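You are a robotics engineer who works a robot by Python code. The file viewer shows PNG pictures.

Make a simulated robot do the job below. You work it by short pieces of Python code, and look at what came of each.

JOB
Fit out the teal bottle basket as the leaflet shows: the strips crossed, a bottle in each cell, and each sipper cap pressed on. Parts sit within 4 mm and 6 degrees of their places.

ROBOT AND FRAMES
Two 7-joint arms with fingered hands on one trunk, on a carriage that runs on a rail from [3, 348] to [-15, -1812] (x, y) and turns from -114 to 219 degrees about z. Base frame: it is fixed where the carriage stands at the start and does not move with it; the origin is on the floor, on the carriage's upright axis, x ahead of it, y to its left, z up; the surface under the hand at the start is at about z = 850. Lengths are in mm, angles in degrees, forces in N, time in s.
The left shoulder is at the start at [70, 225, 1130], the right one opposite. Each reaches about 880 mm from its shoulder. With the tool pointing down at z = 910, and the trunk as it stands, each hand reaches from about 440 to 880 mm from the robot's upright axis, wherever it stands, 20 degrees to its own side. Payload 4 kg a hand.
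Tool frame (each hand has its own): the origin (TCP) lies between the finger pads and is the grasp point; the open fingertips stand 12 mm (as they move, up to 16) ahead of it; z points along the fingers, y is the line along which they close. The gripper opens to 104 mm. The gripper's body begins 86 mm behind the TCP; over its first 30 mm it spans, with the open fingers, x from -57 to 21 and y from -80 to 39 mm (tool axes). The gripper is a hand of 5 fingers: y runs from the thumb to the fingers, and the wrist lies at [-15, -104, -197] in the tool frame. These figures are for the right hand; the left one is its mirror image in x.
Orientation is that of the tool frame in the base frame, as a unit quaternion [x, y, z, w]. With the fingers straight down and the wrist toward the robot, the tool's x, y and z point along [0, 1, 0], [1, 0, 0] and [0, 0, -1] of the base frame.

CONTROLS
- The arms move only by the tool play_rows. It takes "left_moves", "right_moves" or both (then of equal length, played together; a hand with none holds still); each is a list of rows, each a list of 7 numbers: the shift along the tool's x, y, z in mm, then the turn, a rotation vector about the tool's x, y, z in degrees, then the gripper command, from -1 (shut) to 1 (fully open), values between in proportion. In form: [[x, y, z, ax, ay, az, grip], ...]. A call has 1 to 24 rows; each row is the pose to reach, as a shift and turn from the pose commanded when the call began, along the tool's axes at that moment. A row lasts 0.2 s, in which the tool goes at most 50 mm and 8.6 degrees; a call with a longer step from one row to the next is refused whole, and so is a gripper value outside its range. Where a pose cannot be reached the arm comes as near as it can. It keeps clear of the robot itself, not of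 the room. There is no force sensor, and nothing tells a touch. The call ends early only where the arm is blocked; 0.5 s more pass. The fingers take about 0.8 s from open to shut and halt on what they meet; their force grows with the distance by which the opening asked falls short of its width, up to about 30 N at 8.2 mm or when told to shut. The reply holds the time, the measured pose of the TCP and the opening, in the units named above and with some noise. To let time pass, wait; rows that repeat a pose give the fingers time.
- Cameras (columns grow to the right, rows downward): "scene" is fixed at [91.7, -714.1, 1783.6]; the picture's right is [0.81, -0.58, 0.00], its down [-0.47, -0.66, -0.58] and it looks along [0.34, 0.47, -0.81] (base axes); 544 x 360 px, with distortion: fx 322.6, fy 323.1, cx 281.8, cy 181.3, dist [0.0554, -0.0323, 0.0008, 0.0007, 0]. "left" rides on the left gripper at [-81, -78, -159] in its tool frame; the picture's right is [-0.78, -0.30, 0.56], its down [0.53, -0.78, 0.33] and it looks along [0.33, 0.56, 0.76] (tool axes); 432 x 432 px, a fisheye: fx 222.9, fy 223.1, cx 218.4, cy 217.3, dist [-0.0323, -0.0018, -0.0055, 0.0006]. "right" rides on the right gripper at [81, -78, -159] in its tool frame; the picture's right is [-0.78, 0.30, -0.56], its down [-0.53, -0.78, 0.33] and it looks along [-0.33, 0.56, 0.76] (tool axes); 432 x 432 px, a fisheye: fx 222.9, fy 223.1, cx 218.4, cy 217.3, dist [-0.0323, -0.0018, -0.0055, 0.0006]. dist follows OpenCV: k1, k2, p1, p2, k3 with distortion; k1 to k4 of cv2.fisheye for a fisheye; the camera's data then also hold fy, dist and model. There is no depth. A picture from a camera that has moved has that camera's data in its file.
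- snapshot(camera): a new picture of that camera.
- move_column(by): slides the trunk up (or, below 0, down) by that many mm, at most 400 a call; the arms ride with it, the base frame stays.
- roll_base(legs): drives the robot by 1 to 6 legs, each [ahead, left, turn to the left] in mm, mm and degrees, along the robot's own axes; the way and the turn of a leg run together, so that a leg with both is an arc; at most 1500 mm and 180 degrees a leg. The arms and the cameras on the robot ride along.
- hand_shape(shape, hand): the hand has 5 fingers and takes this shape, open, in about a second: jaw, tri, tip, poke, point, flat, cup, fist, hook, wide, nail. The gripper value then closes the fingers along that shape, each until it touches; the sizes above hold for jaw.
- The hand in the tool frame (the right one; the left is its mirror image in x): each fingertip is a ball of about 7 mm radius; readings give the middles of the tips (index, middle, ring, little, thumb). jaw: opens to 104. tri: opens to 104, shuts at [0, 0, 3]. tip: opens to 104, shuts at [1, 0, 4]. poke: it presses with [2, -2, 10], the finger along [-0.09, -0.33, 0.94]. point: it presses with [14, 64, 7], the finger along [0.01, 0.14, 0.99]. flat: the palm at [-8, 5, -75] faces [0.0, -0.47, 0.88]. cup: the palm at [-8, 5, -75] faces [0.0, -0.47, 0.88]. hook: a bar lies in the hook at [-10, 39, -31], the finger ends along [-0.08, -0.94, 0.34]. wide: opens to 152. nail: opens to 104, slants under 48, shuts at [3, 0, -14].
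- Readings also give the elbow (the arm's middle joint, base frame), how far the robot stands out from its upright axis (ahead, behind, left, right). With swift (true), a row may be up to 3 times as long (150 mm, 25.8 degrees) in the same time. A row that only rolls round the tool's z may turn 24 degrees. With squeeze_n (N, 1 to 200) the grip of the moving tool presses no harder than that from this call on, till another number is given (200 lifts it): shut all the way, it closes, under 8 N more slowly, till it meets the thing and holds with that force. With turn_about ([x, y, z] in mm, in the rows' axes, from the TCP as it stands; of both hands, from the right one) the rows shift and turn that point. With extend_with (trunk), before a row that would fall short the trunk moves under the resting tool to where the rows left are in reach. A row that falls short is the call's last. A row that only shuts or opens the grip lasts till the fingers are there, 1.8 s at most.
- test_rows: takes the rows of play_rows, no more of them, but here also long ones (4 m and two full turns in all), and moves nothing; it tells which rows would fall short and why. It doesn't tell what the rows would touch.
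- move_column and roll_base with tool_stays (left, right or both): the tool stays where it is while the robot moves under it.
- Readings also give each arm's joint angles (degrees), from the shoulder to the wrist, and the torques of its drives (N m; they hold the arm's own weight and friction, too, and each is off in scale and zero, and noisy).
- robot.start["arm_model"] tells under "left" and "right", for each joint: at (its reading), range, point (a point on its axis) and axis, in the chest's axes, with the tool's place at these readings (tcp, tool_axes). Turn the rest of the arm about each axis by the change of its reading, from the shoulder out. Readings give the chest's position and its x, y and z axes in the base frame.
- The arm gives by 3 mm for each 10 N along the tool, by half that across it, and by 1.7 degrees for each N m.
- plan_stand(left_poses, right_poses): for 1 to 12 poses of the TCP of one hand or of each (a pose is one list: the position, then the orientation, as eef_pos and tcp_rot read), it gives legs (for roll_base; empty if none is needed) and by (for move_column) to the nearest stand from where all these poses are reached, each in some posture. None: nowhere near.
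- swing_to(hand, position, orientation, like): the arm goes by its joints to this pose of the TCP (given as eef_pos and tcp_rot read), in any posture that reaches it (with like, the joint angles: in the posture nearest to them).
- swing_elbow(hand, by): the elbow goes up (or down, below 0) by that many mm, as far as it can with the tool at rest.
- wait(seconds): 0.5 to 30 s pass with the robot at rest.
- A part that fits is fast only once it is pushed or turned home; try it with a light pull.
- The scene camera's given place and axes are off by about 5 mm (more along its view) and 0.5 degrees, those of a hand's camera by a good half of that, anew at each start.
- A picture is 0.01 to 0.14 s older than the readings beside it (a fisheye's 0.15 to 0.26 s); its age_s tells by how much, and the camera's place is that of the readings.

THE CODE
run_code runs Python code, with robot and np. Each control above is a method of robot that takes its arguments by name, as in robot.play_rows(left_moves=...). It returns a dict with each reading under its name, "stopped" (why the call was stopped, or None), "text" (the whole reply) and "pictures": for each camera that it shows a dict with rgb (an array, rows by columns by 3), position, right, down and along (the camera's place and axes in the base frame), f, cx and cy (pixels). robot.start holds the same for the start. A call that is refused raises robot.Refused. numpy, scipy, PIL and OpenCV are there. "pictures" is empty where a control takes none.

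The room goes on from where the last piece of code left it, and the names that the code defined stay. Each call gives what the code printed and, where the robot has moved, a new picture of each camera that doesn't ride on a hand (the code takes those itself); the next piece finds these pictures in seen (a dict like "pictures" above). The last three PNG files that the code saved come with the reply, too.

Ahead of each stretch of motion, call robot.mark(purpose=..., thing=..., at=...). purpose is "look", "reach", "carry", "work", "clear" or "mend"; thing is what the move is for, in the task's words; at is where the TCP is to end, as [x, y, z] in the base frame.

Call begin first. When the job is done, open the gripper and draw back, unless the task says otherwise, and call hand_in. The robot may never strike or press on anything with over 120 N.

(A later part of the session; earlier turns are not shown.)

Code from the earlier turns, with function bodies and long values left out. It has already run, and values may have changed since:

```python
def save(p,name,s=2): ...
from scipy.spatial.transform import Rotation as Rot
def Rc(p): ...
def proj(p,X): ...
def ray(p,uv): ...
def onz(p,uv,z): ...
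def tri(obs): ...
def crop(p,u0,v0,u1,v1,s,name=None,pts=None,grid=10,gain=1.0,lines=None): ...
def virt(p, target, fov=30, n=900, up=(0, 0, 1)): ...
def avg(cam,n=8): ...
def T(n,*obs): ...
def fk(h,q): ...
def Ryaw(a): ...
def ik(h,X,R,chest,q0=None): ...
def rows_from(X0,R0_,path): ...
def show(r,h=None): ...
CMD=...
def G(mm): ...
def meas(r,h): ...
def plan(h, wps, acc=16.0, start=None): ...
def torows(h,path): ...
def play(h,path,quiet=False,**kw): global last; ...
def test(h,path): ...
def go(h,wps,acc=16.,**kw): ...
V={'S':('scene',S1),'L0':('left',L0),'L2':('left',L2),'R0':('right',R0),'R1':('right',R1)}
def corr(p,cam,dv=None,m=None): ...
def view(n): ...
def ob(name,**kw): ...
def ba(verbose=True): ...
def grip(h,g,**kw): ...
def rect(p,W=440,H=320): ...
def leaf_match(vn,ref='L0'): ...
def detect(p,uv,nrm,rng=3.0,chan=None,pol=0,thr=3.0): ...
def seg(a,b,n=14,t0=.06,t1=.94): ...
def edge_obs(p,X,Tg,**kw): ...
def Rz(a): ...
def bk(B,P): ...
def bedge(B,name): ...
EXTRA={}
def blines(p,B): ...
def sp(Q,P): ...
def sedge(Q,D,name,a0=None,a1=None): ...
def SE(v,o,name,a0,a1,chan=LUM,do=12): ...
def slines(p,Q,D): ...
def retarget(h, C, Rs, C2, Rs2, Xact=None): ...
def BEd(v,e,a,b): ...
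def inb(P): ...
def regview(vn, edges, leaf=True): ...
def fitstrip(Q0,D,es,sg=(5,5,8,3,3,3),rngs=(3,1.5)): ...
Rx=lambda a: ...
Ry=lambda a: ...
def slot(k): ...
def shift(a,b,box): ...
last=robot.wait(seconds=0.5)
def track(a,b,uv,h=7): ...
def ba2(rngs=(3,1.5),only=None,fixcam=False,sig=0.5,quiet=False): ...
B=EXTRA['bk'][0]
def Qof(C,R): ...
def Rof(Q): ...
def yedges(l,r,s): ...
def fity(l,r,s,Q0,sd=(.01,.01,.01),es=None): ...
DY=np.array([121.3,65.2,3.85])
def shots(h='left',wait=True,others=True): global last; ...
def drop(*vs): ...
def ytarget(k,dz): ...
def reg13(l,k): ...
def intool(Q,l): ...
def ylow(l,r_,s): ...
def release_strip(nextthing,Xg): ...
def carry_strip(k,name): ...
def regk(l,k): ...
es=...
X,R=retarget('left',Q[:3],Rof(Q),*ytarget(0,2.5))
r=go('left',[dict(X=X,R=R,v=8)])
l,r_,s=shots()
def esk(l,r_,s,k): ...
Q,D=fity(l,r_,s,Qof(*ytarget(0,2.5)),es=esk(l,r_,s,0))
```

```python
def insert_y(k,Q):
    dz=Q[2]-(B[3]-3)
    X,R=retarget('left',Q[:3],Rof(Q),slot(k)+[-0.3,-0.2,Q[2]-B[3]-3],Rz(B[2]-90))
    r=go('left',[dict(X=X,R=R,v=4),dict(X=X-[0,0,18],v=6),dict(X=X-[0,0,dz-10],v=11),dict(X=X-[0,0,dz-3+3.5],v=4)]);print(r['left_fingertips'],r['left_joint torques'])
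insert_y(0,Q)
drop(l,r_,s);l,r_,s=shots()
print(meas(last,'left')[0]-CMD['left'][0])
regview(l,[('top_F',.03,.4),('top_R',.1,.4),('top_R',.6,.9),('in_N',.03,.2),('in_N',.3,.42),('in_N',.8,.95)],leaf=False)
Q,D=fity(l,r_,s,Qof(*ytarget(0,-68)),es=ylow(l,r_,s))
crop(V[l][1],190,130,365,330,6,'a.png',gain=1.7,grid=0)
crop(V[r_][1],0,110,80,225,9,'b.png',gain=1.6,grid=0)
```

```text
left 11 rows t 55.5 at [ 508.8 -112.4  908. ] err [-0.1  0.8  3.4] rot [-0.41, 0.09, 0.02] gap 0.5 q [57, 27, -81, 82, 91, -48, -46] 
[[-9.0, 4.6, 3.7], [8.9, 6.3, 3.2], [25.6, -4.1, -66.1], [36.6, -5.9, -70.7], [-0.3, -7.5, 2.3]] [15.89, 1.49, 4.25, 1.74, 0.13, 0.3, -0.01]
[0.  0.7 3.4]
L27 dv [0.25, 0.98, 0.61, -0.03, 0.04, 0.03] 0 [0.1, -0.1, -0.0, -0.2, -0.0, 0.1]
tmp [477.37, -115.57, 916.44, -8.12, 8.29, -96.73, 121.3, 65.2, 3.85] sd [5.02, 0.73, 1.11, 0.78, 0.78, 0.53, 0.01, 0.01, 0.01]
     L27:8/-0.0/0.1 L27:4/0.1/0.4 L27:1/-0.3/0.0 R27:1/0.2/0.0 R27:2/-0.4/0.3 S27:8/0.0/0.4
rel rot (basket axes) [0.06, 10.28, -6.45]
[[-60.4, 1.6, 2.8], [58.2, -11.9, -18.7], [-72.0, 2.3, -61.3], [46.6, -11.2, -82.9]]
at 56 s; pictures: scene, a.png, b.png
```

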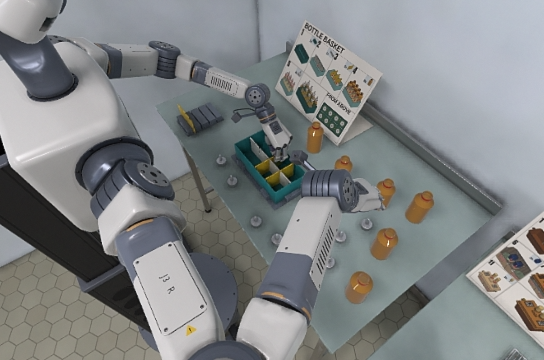

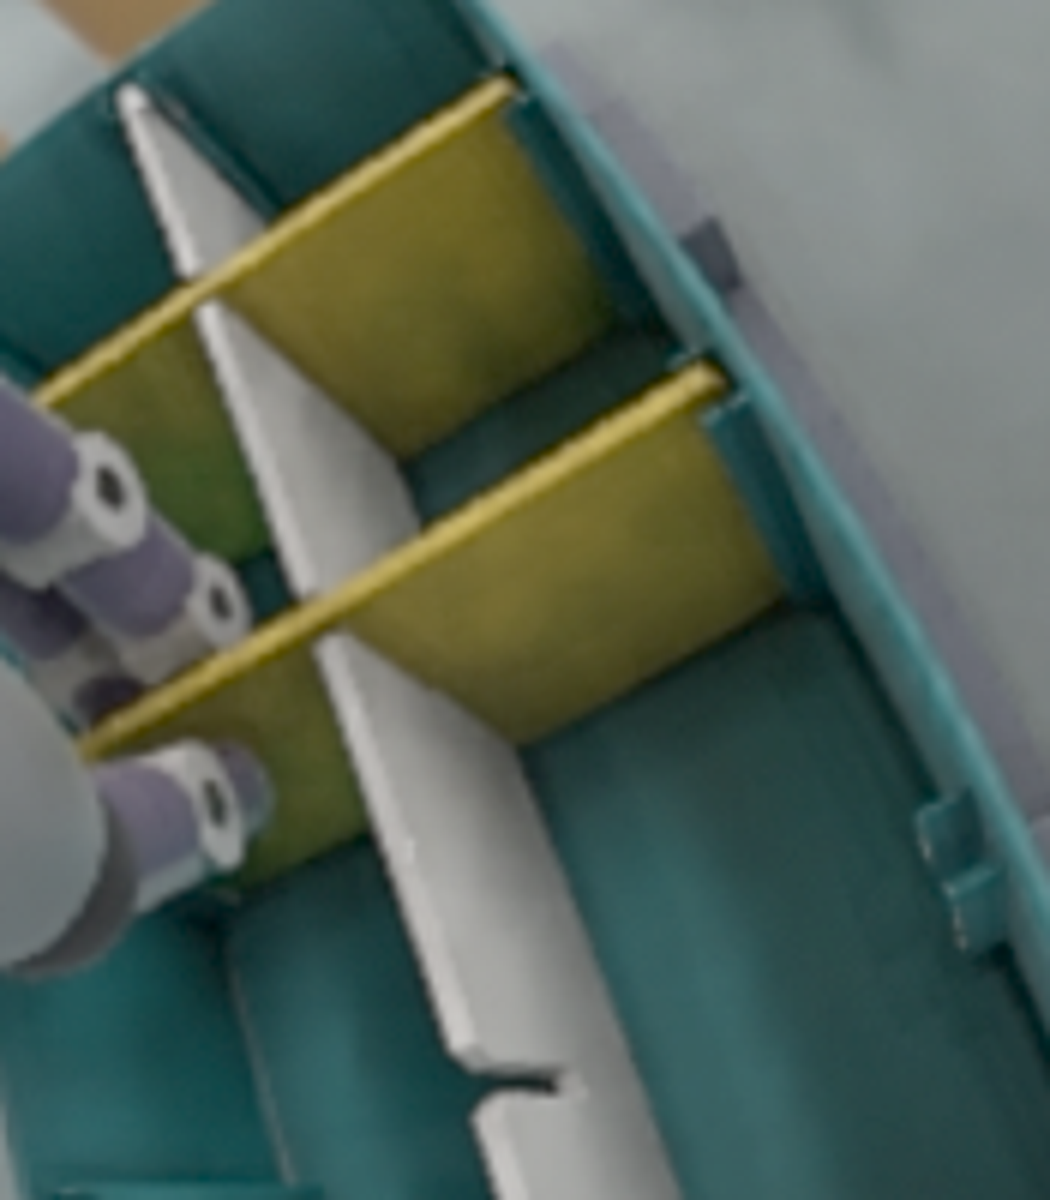

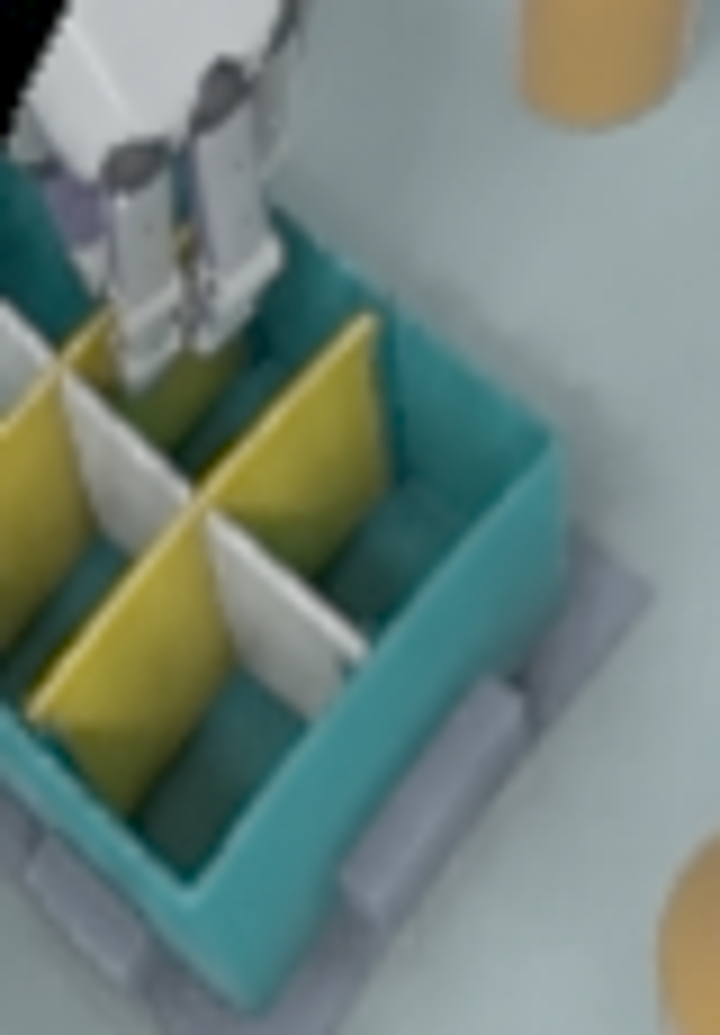

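```python
drop(l,r_,s)
def release_strip(nextthing,Xg):
    X,R,_=CMD['left'];g=G(16)
    robot.mark(purpose='clear',thing='cross strip',at=[float(X[0]),float(X[1]),975])
    play('left',[(X,R,g)])
    X=CMD['left'][0];Xg=np.array(Xg,float)
    robot.mark(purpose='reach',thing=nextthing,at=Xg.tolist())
    path=plan('left',[dict(X=X+[0,0,32],v=20),dict(X=X+[0,6,82],v=35,b=25),dict(X=Xg+[0,0,75],R=Ryaw(-0.6),b=35),dict(X=Xg+[0,0,28],v=25),dict(X=Xg,v=11)])
    print(len(path),test('left',path))
    return play('left',path)
r=release_strip('third cross strip',(345.5,299.5,909));print(r['left_fingertips'])
p=avg('left',3);crop(p,130,170,400,400,4,'a.png',gain=1.3,grid=20)
```

```text
left 1 rows t 57.4 at [ 509.6 -112.8  903.8] err [ 0.7  0.4 -0.8] rot [-0.06, 0.21, 0.13] gap 18.2 q [57, 27, -81, 82, 91, -48, -46] 
20 every row is in reach
left 20 rows t 61.9 at [346.  300.7 910.5] err [0.5 1.2 1.5] rot [-0.08, 0.08, -0.29] gap 18.2 q [44, 94, -96, 123, 2, -28, 87] 
[[-9.4, 14.8, 4.4], [8.6, 14.8, 4.6], [25.3, -7.1, -55.5], [36.4, -7.5, -62.1], [0.4, -15.3, 2.6]]
at 62 s; pictures: scene, a.png
```

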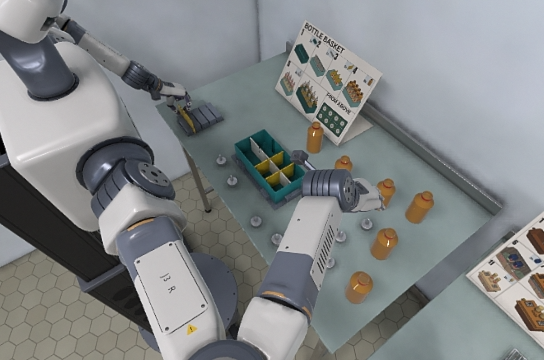

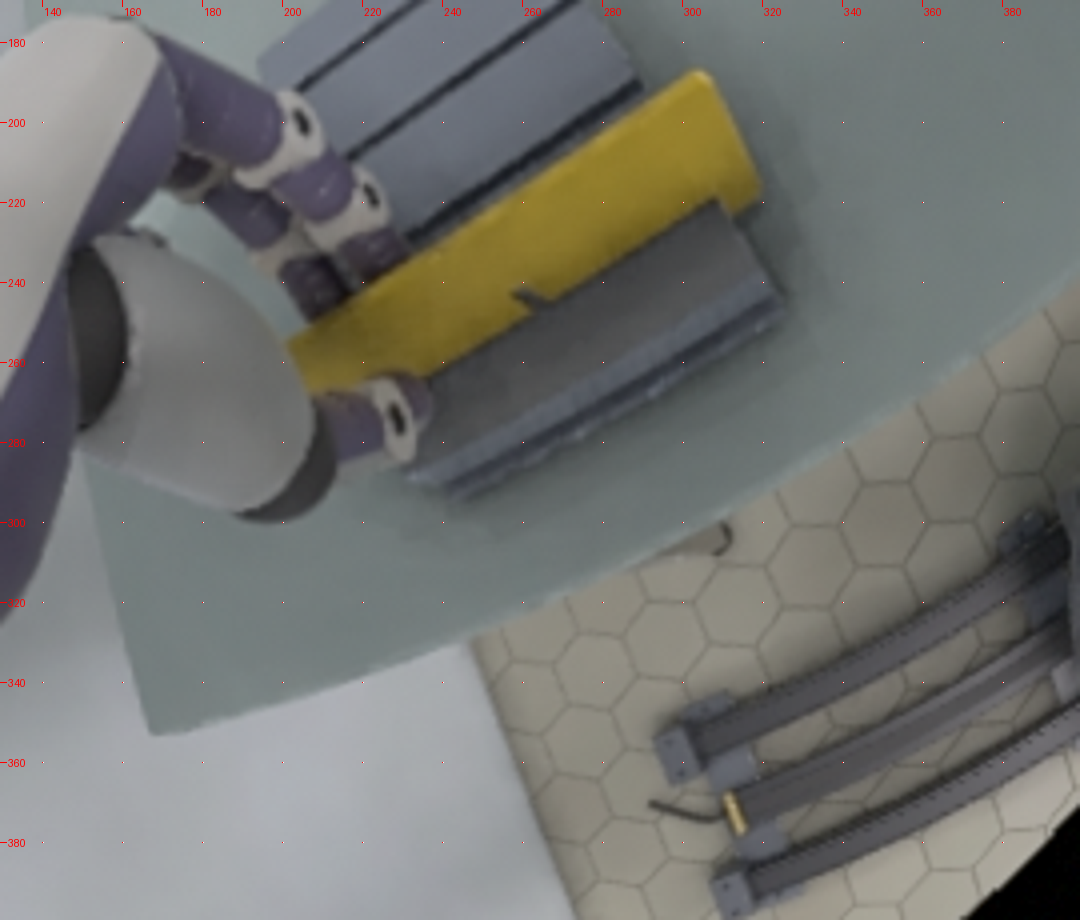

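```python
r=grip('left',-1,squeeze_n=16);print(r['left_fingertips'])
C=slot(1);Xh=np.array([C[0]+31,C[1]-2.6,984.]);Rh=Ryaw(-88.6)@Rx(-3)
robot.mark(purpose='carry',thing='third cross strip',at=[float(Xh[0]),float(Xh[1]),909])
X=CMD['left'][0]
path=plan('left',[dict(X=X+[0,0,40],v=18),dict(X=X+[5,0,90],v=35,b=25),dict(X=Xh+[0,0,16],R=Rh,v=44,b=12),dict(X=Xh,v=12)],acc=10)
print(len(path),test('left',path))
r=play('left',path);print(r['left_fingertips'])
l,r_,s=shots()
regk(l,1)
Q,D=fity(l,r_,s,Qof(*ytarget(1,7)),es=esk(l,r_,s,1));print(intool(Q,l))
crop(V[l][1],190,150,385,340,6,'a.png',gain=1.5,lines=slines(view(l),Q,D)+blines(view(l),B),grid=0)
crop(V[s][1],230,115,305,185,12,'c.png',gain=1.2,lines=slines(view(s),Q,D),grid=0)
```

```text
left 1 rows t 63.3 at [347.  300.  908.1] err [ 1.5  0.5 -0.9] rot [-0.08, 0.08, -0.29] gap 1.9 q [44, 94, -96, 123, 2, -28, 87] 
[[-9.1, 6.2, 2.5], [8.9, 5.8, 2.8], [24.8, -6.8, -58.0], [36.4, -8.2, -64.3], [-0.3, -7.4, 2.0]]
19 every row is in reach
left 19 rows t 67.5 at [509.9 -48.4 984.4] err [-0.2  0.2  0.4] rot [0.02, 0.04, 0.2] gap 0.0 q [59, 38, -73, 94, 93, -57, -45] 
[[-9.1, 6.2, 4.8], [5.6, 4.6, 2.5], [25.3, -4.6, -64.8], [37.5, -6.2, -71.2], [-1.7, -6.6, 2.0]]
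L28 dv [0.11, 0.15, 0.54, -0.06, 0.03, 0.04] 0 [-0.3, 0.5, -0.2, -0.3, -0.1, -0.2, 0.1, 0.5]
tmp [479.32, -48.04, 999.89, 0.6, -0.82, -86.07, 121.3, 65.2, 3.85] sd [0.23, 0.3, 0.38, 0.34, 0.27, 0.21, 0.01, 0.01, 0.01]
     L28:12/-0.0/0.1 L28:8/-0.1/0.2 L28:9/0.1/0.1 L28:13/-0.1/0.1 L28:3/0.4/0.1 S28:6/0.2/0.6 S28:8/-0.1/0.1 S28:9/0.1/0.1 S28:12/-0.4/0.1
rel rot (basket axes) [-0.14, -0.91, 4.48]
[[-60.2, 57.7, 74.5], [60.7, 67.1, 76.5], [-59.2, 57.5, 9.3], [61.7, 67.0, 11.3]]
(array([-30.4,  -0.5, -15.4]), array([0.9, 2.8, 2.3]))
at 68 s; pictures: scene, a.png, c.png
```

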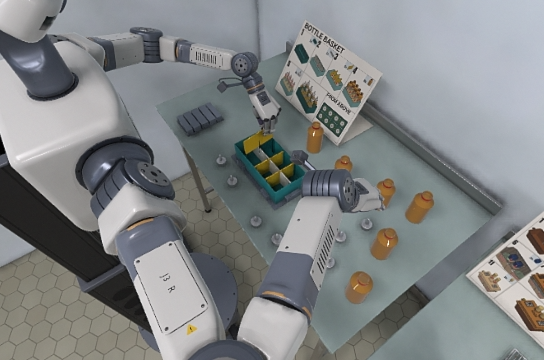

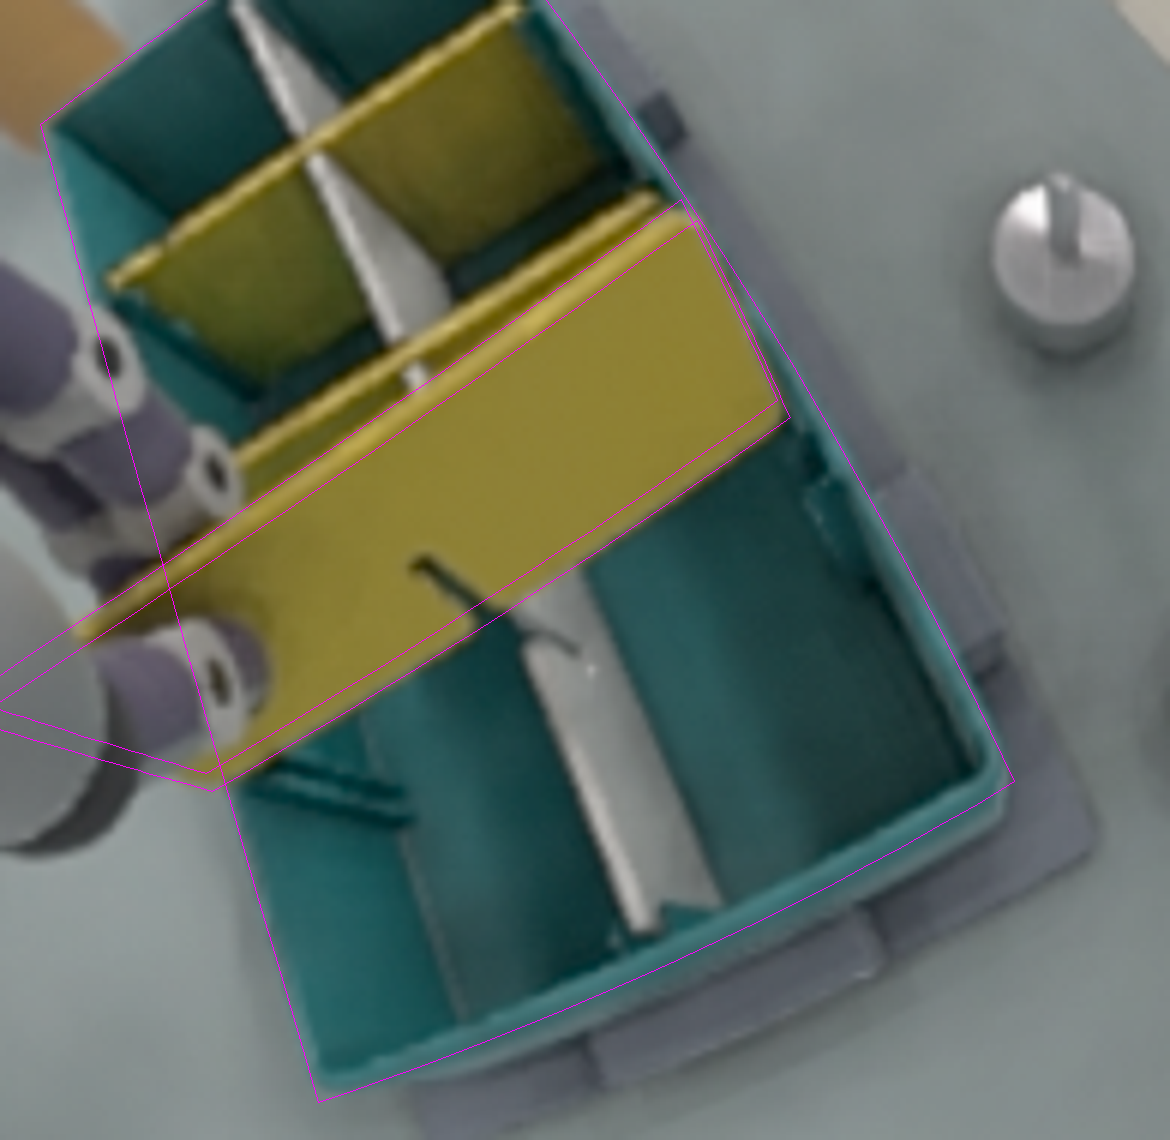

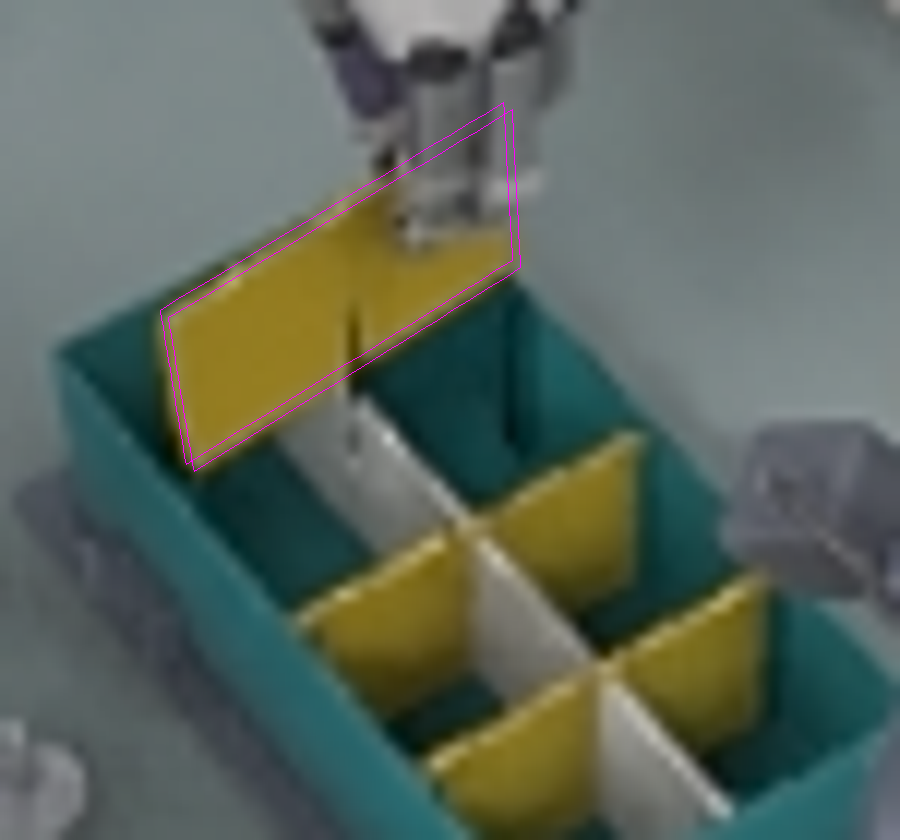

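```python
X,R=retarget('left',Q[:3],Rof(Q),*ytarget(1,2.5))
r=go('left',[dict(X=X,R=R,v=8)]);print(r['left_fingertips'])
drop(l,r_,s);l,r_,s=shots()
def reg1(l): regview(l,[('top_F',.03,.2),('top_F',.65,.97),('in_L',.05,.4),('in_L',.6,.95),('top_R',.1,.4),('top_R',.6,.9),('in_N',.03,.2),('in_N',.8,.97),('in_N',.55,.7)],leaf=False)
reg1(l)
Q,D=fity(l,r_,s,Qof(*ytarget(1,2.5)),es=esk(l,r_,s,1));print(intool(Q,l))
crop(V[l][1],205,180,365,330,7,'a.png',gain=1.7,grid=0)
```

```text
left 4 rows t 69.3 at [508.5 -48.7 975.9] err [-1.   0.3  0.2] rot [-0.26, -0.18, 0.08] gap 1.1 q [59, 36, -73, 90, 96, -60, -51] 
[[-9.1, 6.2, 4.8], [10.5, 4.0, 2.4], [25.3, -4.6, -64.8], [37.5, -6.2, -71.2], [-0.5, -6.8, 1.2]]
L29 dv [0.43, 1.61, -1.39, -0.01, 0.06, 0.03] 0 [0.2, 0.3, -0.2, -0.2, 0.2, 0.1, -0.3, 0.1, 0.2]
tmp [478.9, -48.27, 990.04, 3.07, 1.44, -87.68, 121.3, 65.2, 3.85] sd [0.24, 0.25, 0.3, 0.31, 0.27, 0.21, 0.01, 0.01, 0.01]
     L29:12/-0.0/0.2 L29:8/-0.0/0.1 L29:9/0.0/0.1 L29:13/-0.1/0.2 L29:3/0.0/0.2 S29:12/-0.0/0.2 S29:8/-0.1/0.1 S29:9/0.0/0.0 S29:12/-0.4/0.1
rel rot (basket axes) [2.89, -1.03, 2.85]
[[-60.7, 59.2, 64.5], [60.4, 65.2, 66.8], [-59.7, 62.5, -0.6], [61.5, 68.5, 1.7]]
(array([-29.8,   1.8, -14. ]), array([1.8, 5.9, 5.3]))
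at 70 s; pictures: scene, a.png
```

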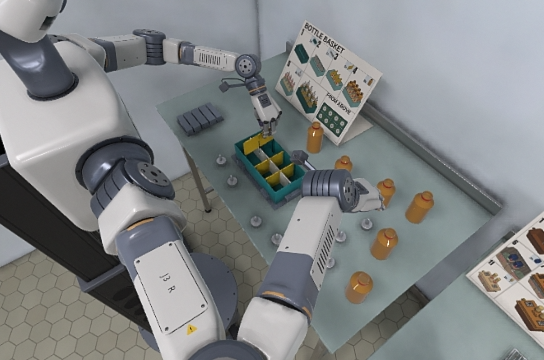

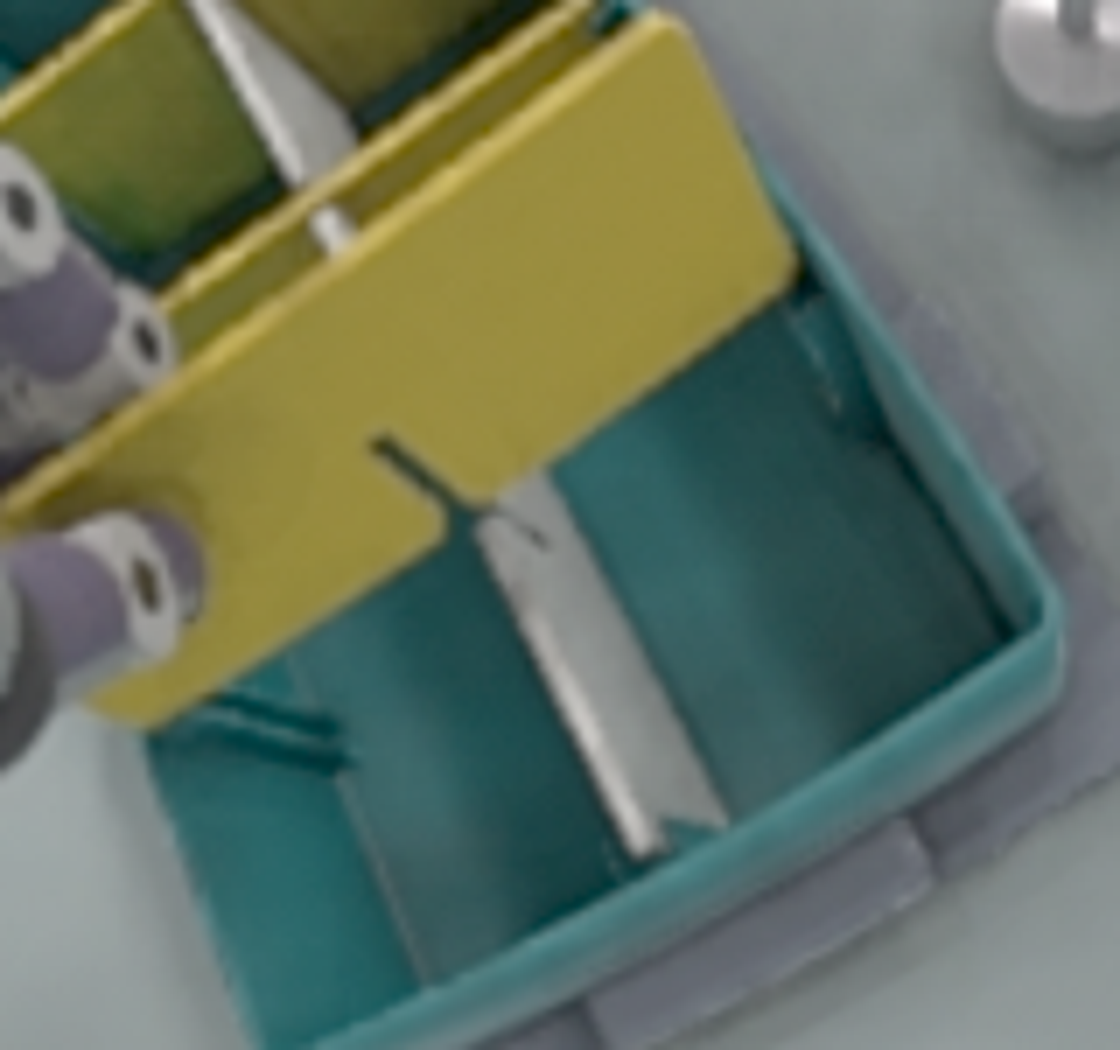

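```python
X,R=retarget('left',Q[:3],Rof(Q),*ytarget(1,1.5))
r=go('left',[dict(X=X,R=R,v=7)]);print(r['left_fingertips'])
drop(l,r_,s);l,r_,s=shots()
reg1(l)
Q,D=fity(l,r_,s,Qof(*ytarget(1,1.5)),es=esk(l,r_,s,1));print(intool(Q,l))
crop(V[l][1],205,180,365,330,7,'a.png',gain=1.7,grid=0)
```

```text
left 4 rows t 71.0 at [508.5 -49.4 976.2] err [-0.9 -0.5 -0.1] rot [0.09, -0.1, -0.05] gap 1.3 q [58, 36, -71, 88, 100, -62, -57] 
[[-9.1, 6.2, 4.8], [10.2, 4.8, 4.2], [25.3, -4.6, -64.8], [37.5, -6.2, -71.2], [-0.5, -6.8, 1.2]]
L30 dv [0.17, 1.89, -1.13, -0.02, 0.01, 0.03] 0 [0.0, 0.0, -0.2, -0.1, 0.1, 0.1, -0.4, -0.0, 0.3]
tmp [479.05, -50.76, 995.05, 5.07, 7.67, -93.36, 121.3, 65.2, 3.85] sd [0.28, 0.31, 0.36, 0.36, 0.32, 0.26, 0.01, 0.01, 0.01]
     L30:11/-0.1/0.4 L30:8/0.1/0.0 L30:9/-0.0/0.1 L30:10/-0.1/0.5 L30:3/-0.0/0.3 S30:11/0.0/0.2 S30:3/-0.9/0.1 S30:12/-0.2/0.4
rel rot (basket axes) [8.03, 1.68, -2.98]
[[-60.6, 62.7, 72.6], [60.5, 56.7, 68.7], [-62.2, 71.8, 8.1], [58.9, 65.8, 4.1]]
(array([-29.7,   6.4, -17.3]), array([-0.3, 13.6,  2.7]))
at 72 s; pictures: scene, a.png
```

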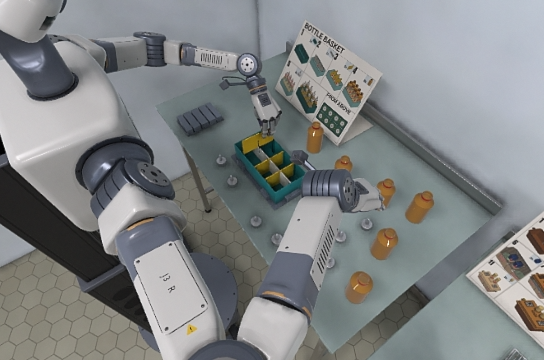

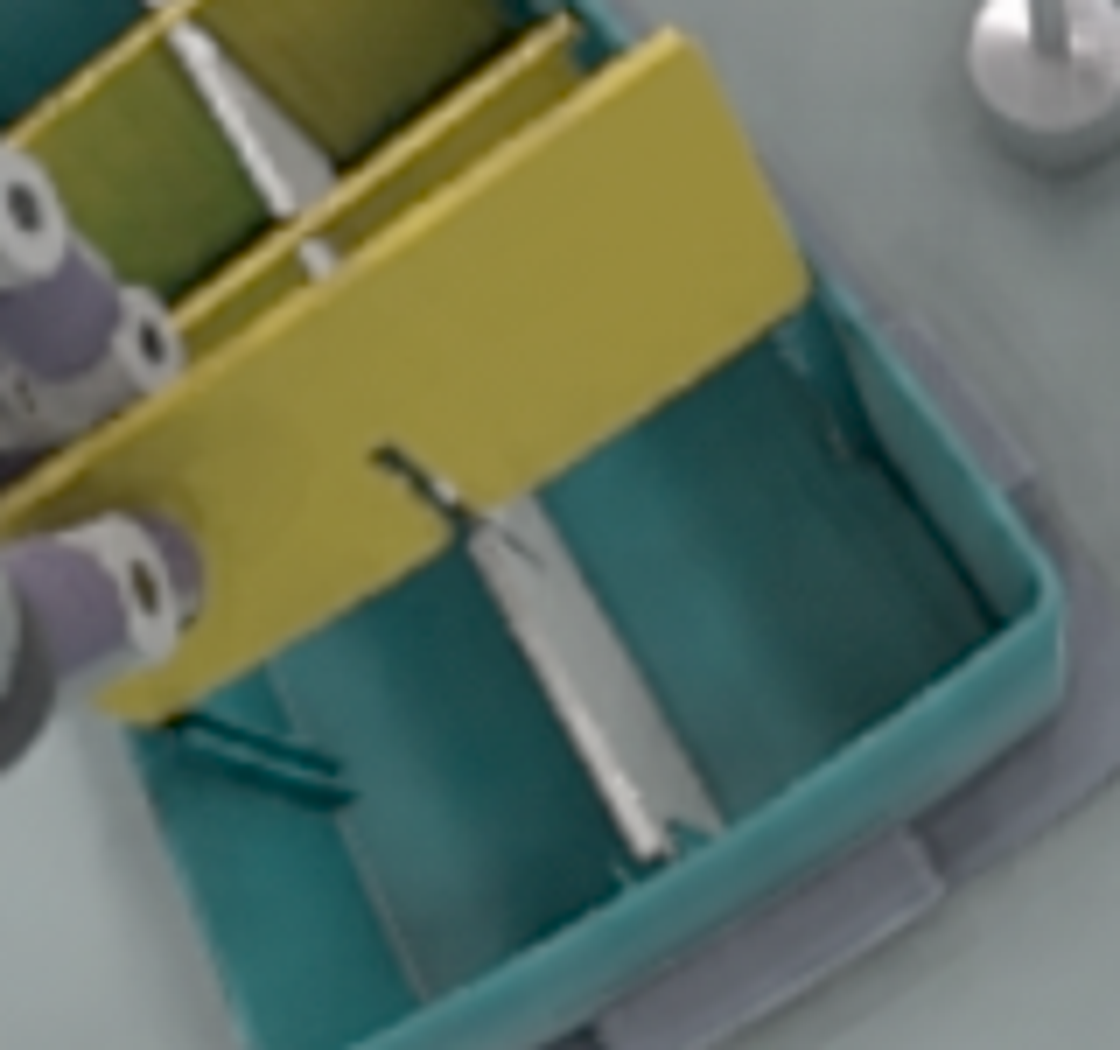

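```python
def fity(l,r,s,Q0,sd=(.01,.01,.01),es=None,coarse=(9,4,2)):
    Z=np.r_[Q0,DY];es=es or yedges(l,r,s)
    for chan,rngs in[((.6,.4,-1),coarse),(None,(1.3,1.0))]:
        EXTRA['tmp']=[Z,np.r_[Q0,DY],np.r_[5,5,6,4,4,4,sd],[SE(v,0,n,a,b,chan=chan,do=6) for v,n,a,b in es]]
        ba2(rngs=rngs,only=['tmp'],fixcam=True,quiet=chan is not None);Z=EXTRA.pop('tmp')[0]
    Q=Z[:6];D=Z[6:]
    print('rel rot (basket axes)',np.degrees(Rot.from_matrix(Rz(B[2]).T@Rof(Q)@Rz(90)).as_rotvec()).round(2).tolist())
    print(inb(sp(Q,[(0,-D[0]/2,0),(0,D[0]/2,0),(0,-D[0]/2,-D[1]),(0,D[0]/2,-D[1])])).round(1).tolist())
    return Q,D
C,Rt=ytarget(1,2)
Q,D=fity(l,r_,s,Qof(C+[0,0.5,0],Rz(-2)@Rt),es=[e for e in esk(l,r_,s,1) if e[:2]!=(s,'top_N')],coarse=(2.5,2,1.5));print(intool(Q,l))
crop(V[l][1],205,170,365,330,7,'a.png',gain=1.5,lines=slines(view(l),Q,D),grid=0)
crop(V[s][1],230,115,305,185,12,'c.png',gain=1.2,lines=slines(view(s),Q,D),grid=0)
```

```text
tmp [478.41, -45.01, 990.88, 0.48, 0.77, -92.7, 121.3, 65.2, 3.85] sd [0.27, 0.35, 0.41, 0.37, 0.27, 0.22, 0.01, 0.01, 0.01]
     L30:12/-0.0/0.1 L30:8/0.0/0.1 L30:9/0.0/0.1 L30:13/-0.0/0.1 L30:3/0.0/0.1 S30:8/-0.0/0.1 S30:9/0.0/0.1 S30:12/-0.1/0.1
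rel rot (basket axes) [0.79, 0.19, -2.15]
[[-61.3, 67.7, 66.7], [59.9, 63.1, 66.3], [-61.5, 68.6, 1.5], [59.7, 64.0, 1.1]]
(array([-30.9,   0.4, -13.7]), array([1.6, 6.4, 3.3]))
at 72 s; pictures: a.png, c.png
```

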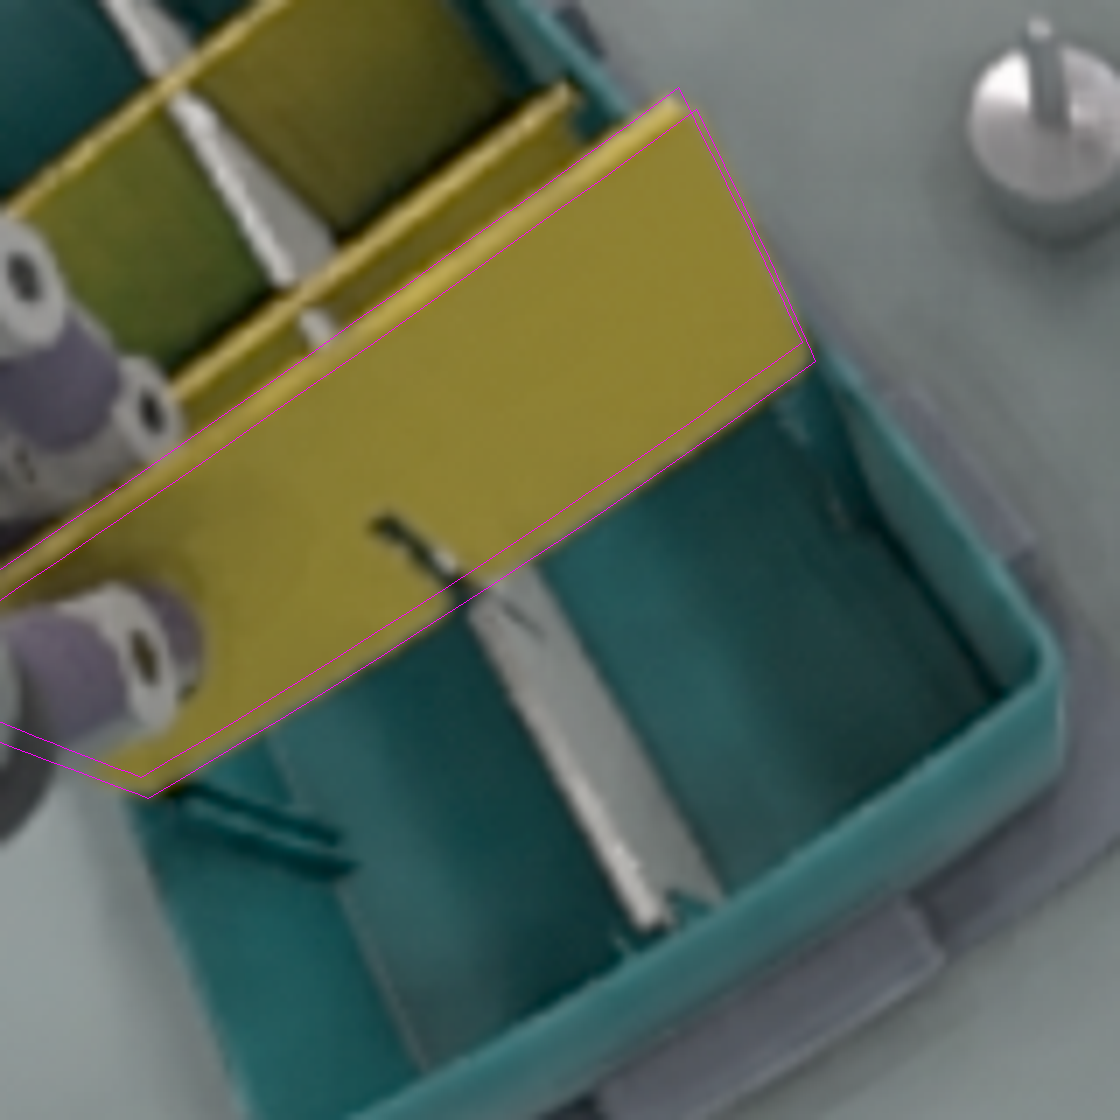

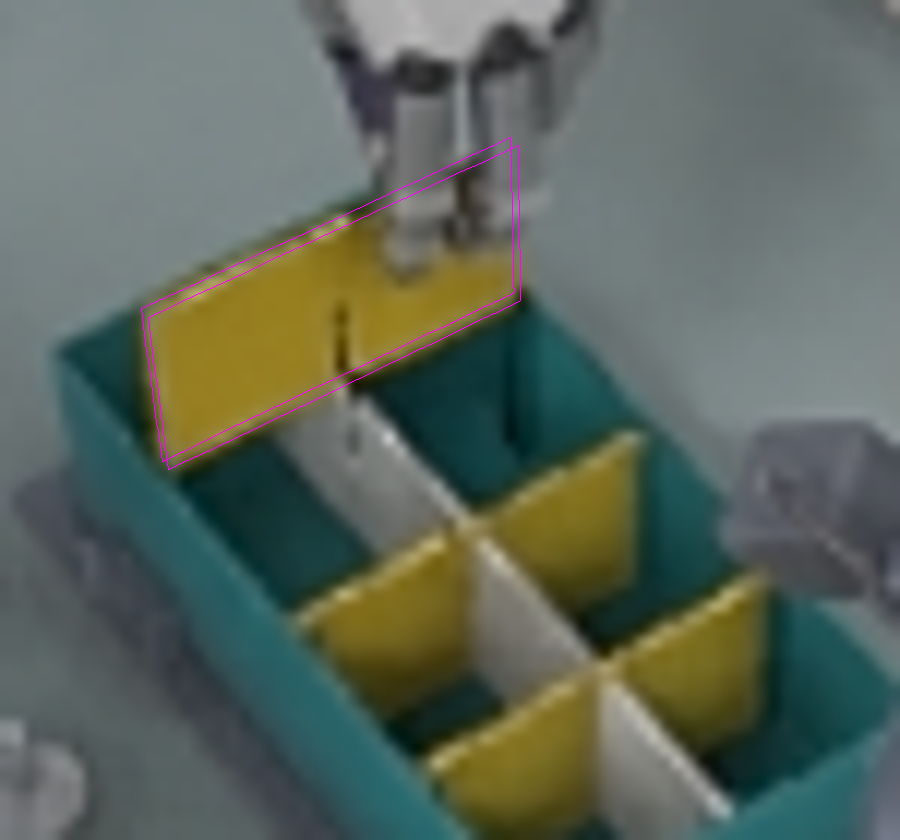

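```python
C,Rt=ytarget(1,-0.5)
X,R=retarget('left',Q[:3],Rof(Q),C+[0,0.2,0],Rz(-0.4)@Rt)
r=go('left',[dict(X=X,R=R,v=6),dict(X=X-[0,0,17],v=6)]);print(r['left_fingertips'])
drop(l,r_,s);l,r_,s=shots()
reg1(l)
Q,D=fity(l,r_,s,Qof(*ytarget(1,-17.5)),es=[(l,'top_F',-55,8),(l,'bot_N',-48,-12),(l,'bot_N',14,48),(l,'R_N',6,40),(s,'top_N',-55,5),(s,'R_N',8,40),(s,'bot_F',-48,-22),(s,'bot_F',14,48)],coarse=(2.5,2,1.5));print(intool(Q,l))
crop(V[l][1],205,170,365,330,7,'a.png',gain=1.7,grid=0)
crop(V[s][1],230,115,305,185,12,'c.png',gain=1.2,grid=0)
```

```text
left 5 rows t 73.0 at [509.  -49.2 957.2] err [-1.2 -0.2 -0.5] rot [-0.23, -0.01, 0.06] gap 0.5 q [55, 36, -71, 86, 100, -60, -58] 
[[-9.1, 6.2, 4.8], [10.2, 4.8, 4.2], [25.3, -4.6, -64.8], [37.5, -6.2, -71.2], [0.9, -6.4, 2.7]]
L31 dv [1.03, 1.12, -1.79, 0.02, 0.04, -0.02] 0 [0.6, 0.3, -0.2, -0.2, 0.3, 0.2, -0.4, -0.1, 0.2]
tmp [479.99, -44.6, 972.21, -1.26, -0.8, -91.29, 121.3, 65.2, 3.85] sd [0.27, 0.29, 0.35, 0.42, 0.41, 0.33, 0.01, 0.01, 0.01]
     L31:12/-0.0/0.1 L31:7/-0.0/0.1 L31:6/0.0/0.1 L31:8/-0.0/0.1 S31:12/0.0/0.2 S31:8/-0.2/0.1 S31:5/-0.1/0.0 S31:6/0.0/0.1
rel rot (basket axes) [-1.31, 0.28, -0.75]
[[-59.8, 66.6, 48.1], [61.5, 65.1, 47.5], [-60.1, 65.2, -17.1], [61.2, 63.6, -17.7]]
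(array([-29.5,  -0.6, -14.5]), array([1.4, 5.5, 2.8]))
at 74 s; pictures: scene, a.png, c.png
```

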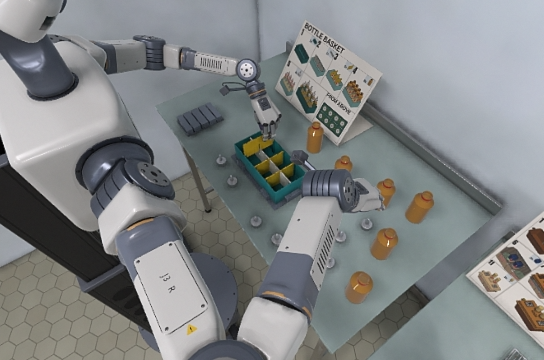

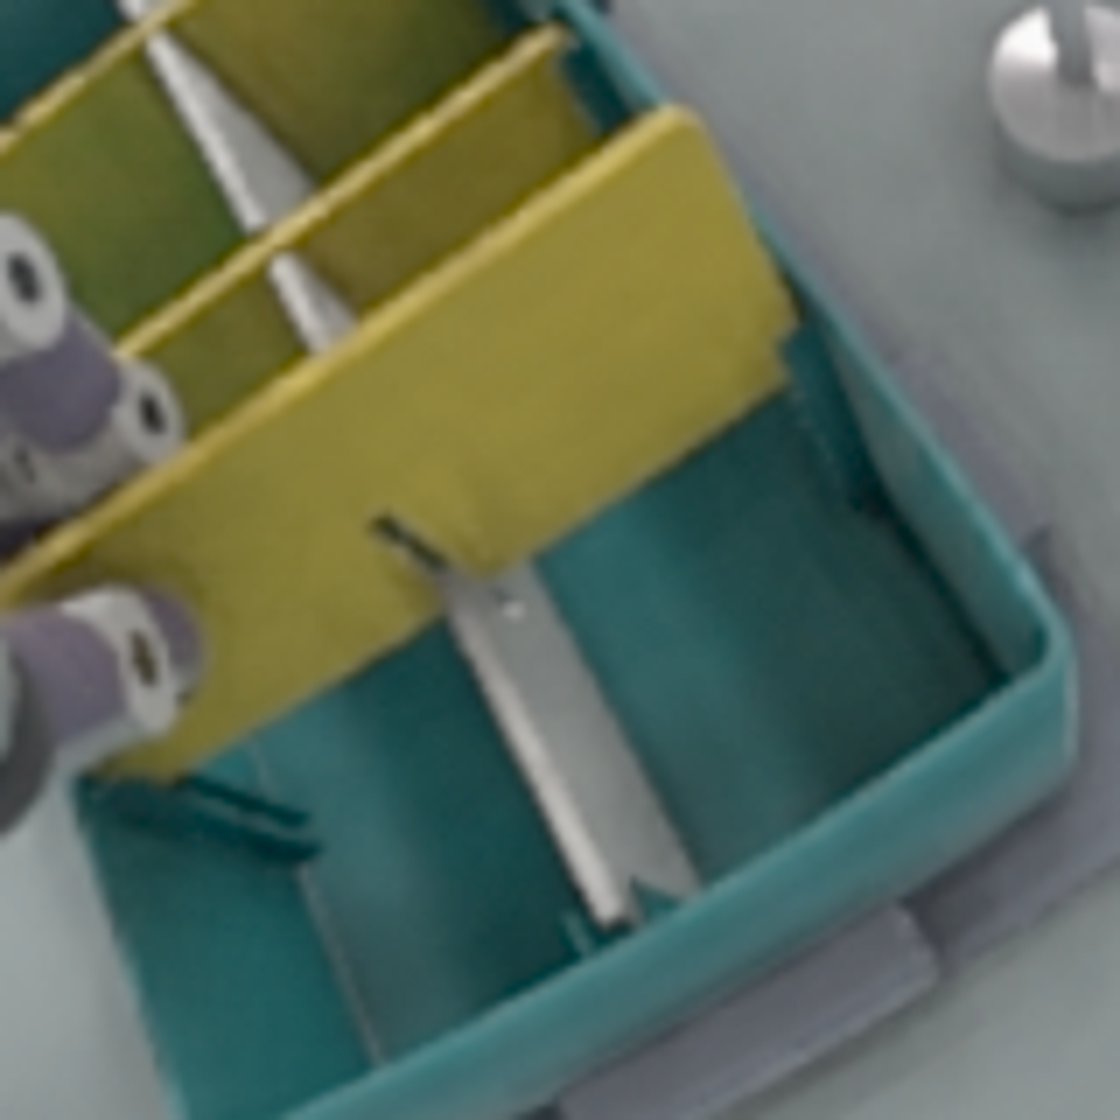

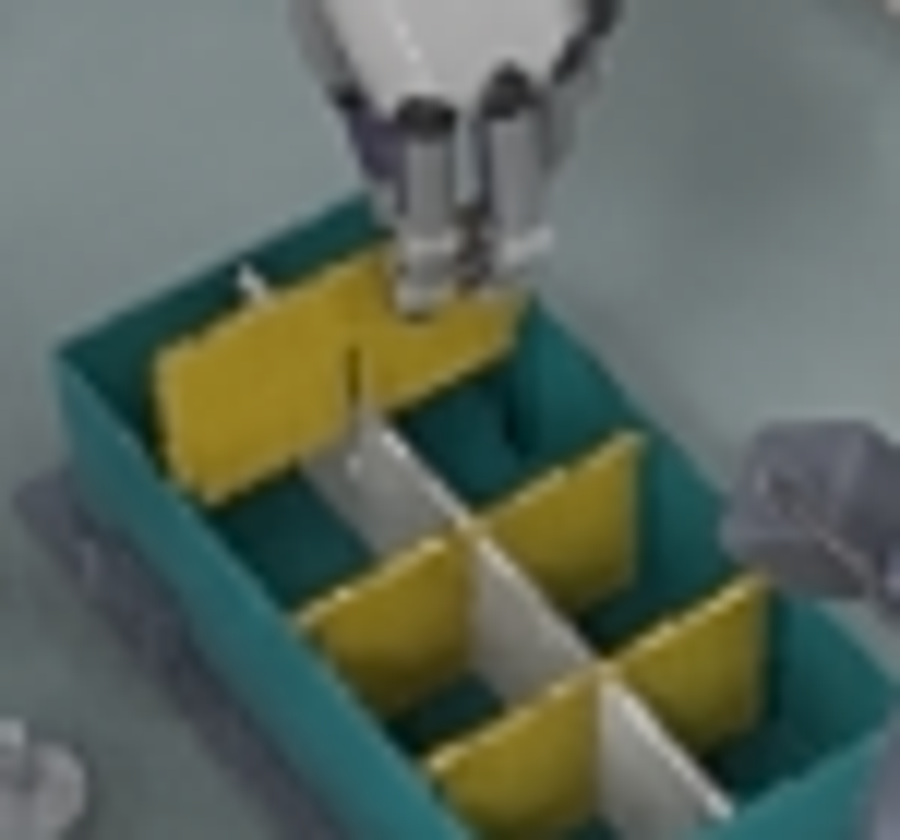

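```python
dz=Q[2]-(B[3]-3)
X,R=retarget('left',Q[:3],Rof(Q),slot(1)+[0,0,Q[2]-B[3]-10],Rz(B[2]-90))
r=go('left',[dict(X=X,R=R,v=6),dict(X=X-[0,0,dz-10-7],v=10),dict(X=X-[0,0,dz-10+3.8],v=4)]);print(r['left_fingertips'],r['left_joint torques'])
drop(l,r_,s);l,r_,s=shots()
print(meas(last,'left')[0]-CMD['left'][0])
crop(V[l][1],150,100,385,340,5,'a.png',gain=1.7,grid=0)
crop(V[s][1],230,115,305,200,12,'c.png',gain=1.2,grid=0)
```

```text
left 8 rows t 75.4 at [509.6 -49.2 906. ] err [0.1 0.6 2.9] rot [-0.18, -0.3, 0.01] gap 1.4 q [52, 33, -73, 82, 98, -56, -62] 
[[-9.2, 5.0, 2.8], [10.0, 4.7, 2.4], [25.3, -4.6, -64.8], [37.5, -6.2, -71.2], [0.3, -7.8, 1.9]] [14.4, 2.39, 3.59, 1.9, 0.14, 0.31, -0.05]
[0.1 0.5 2.8]
at 76 s; pictures: scene, a.png, c.png
```

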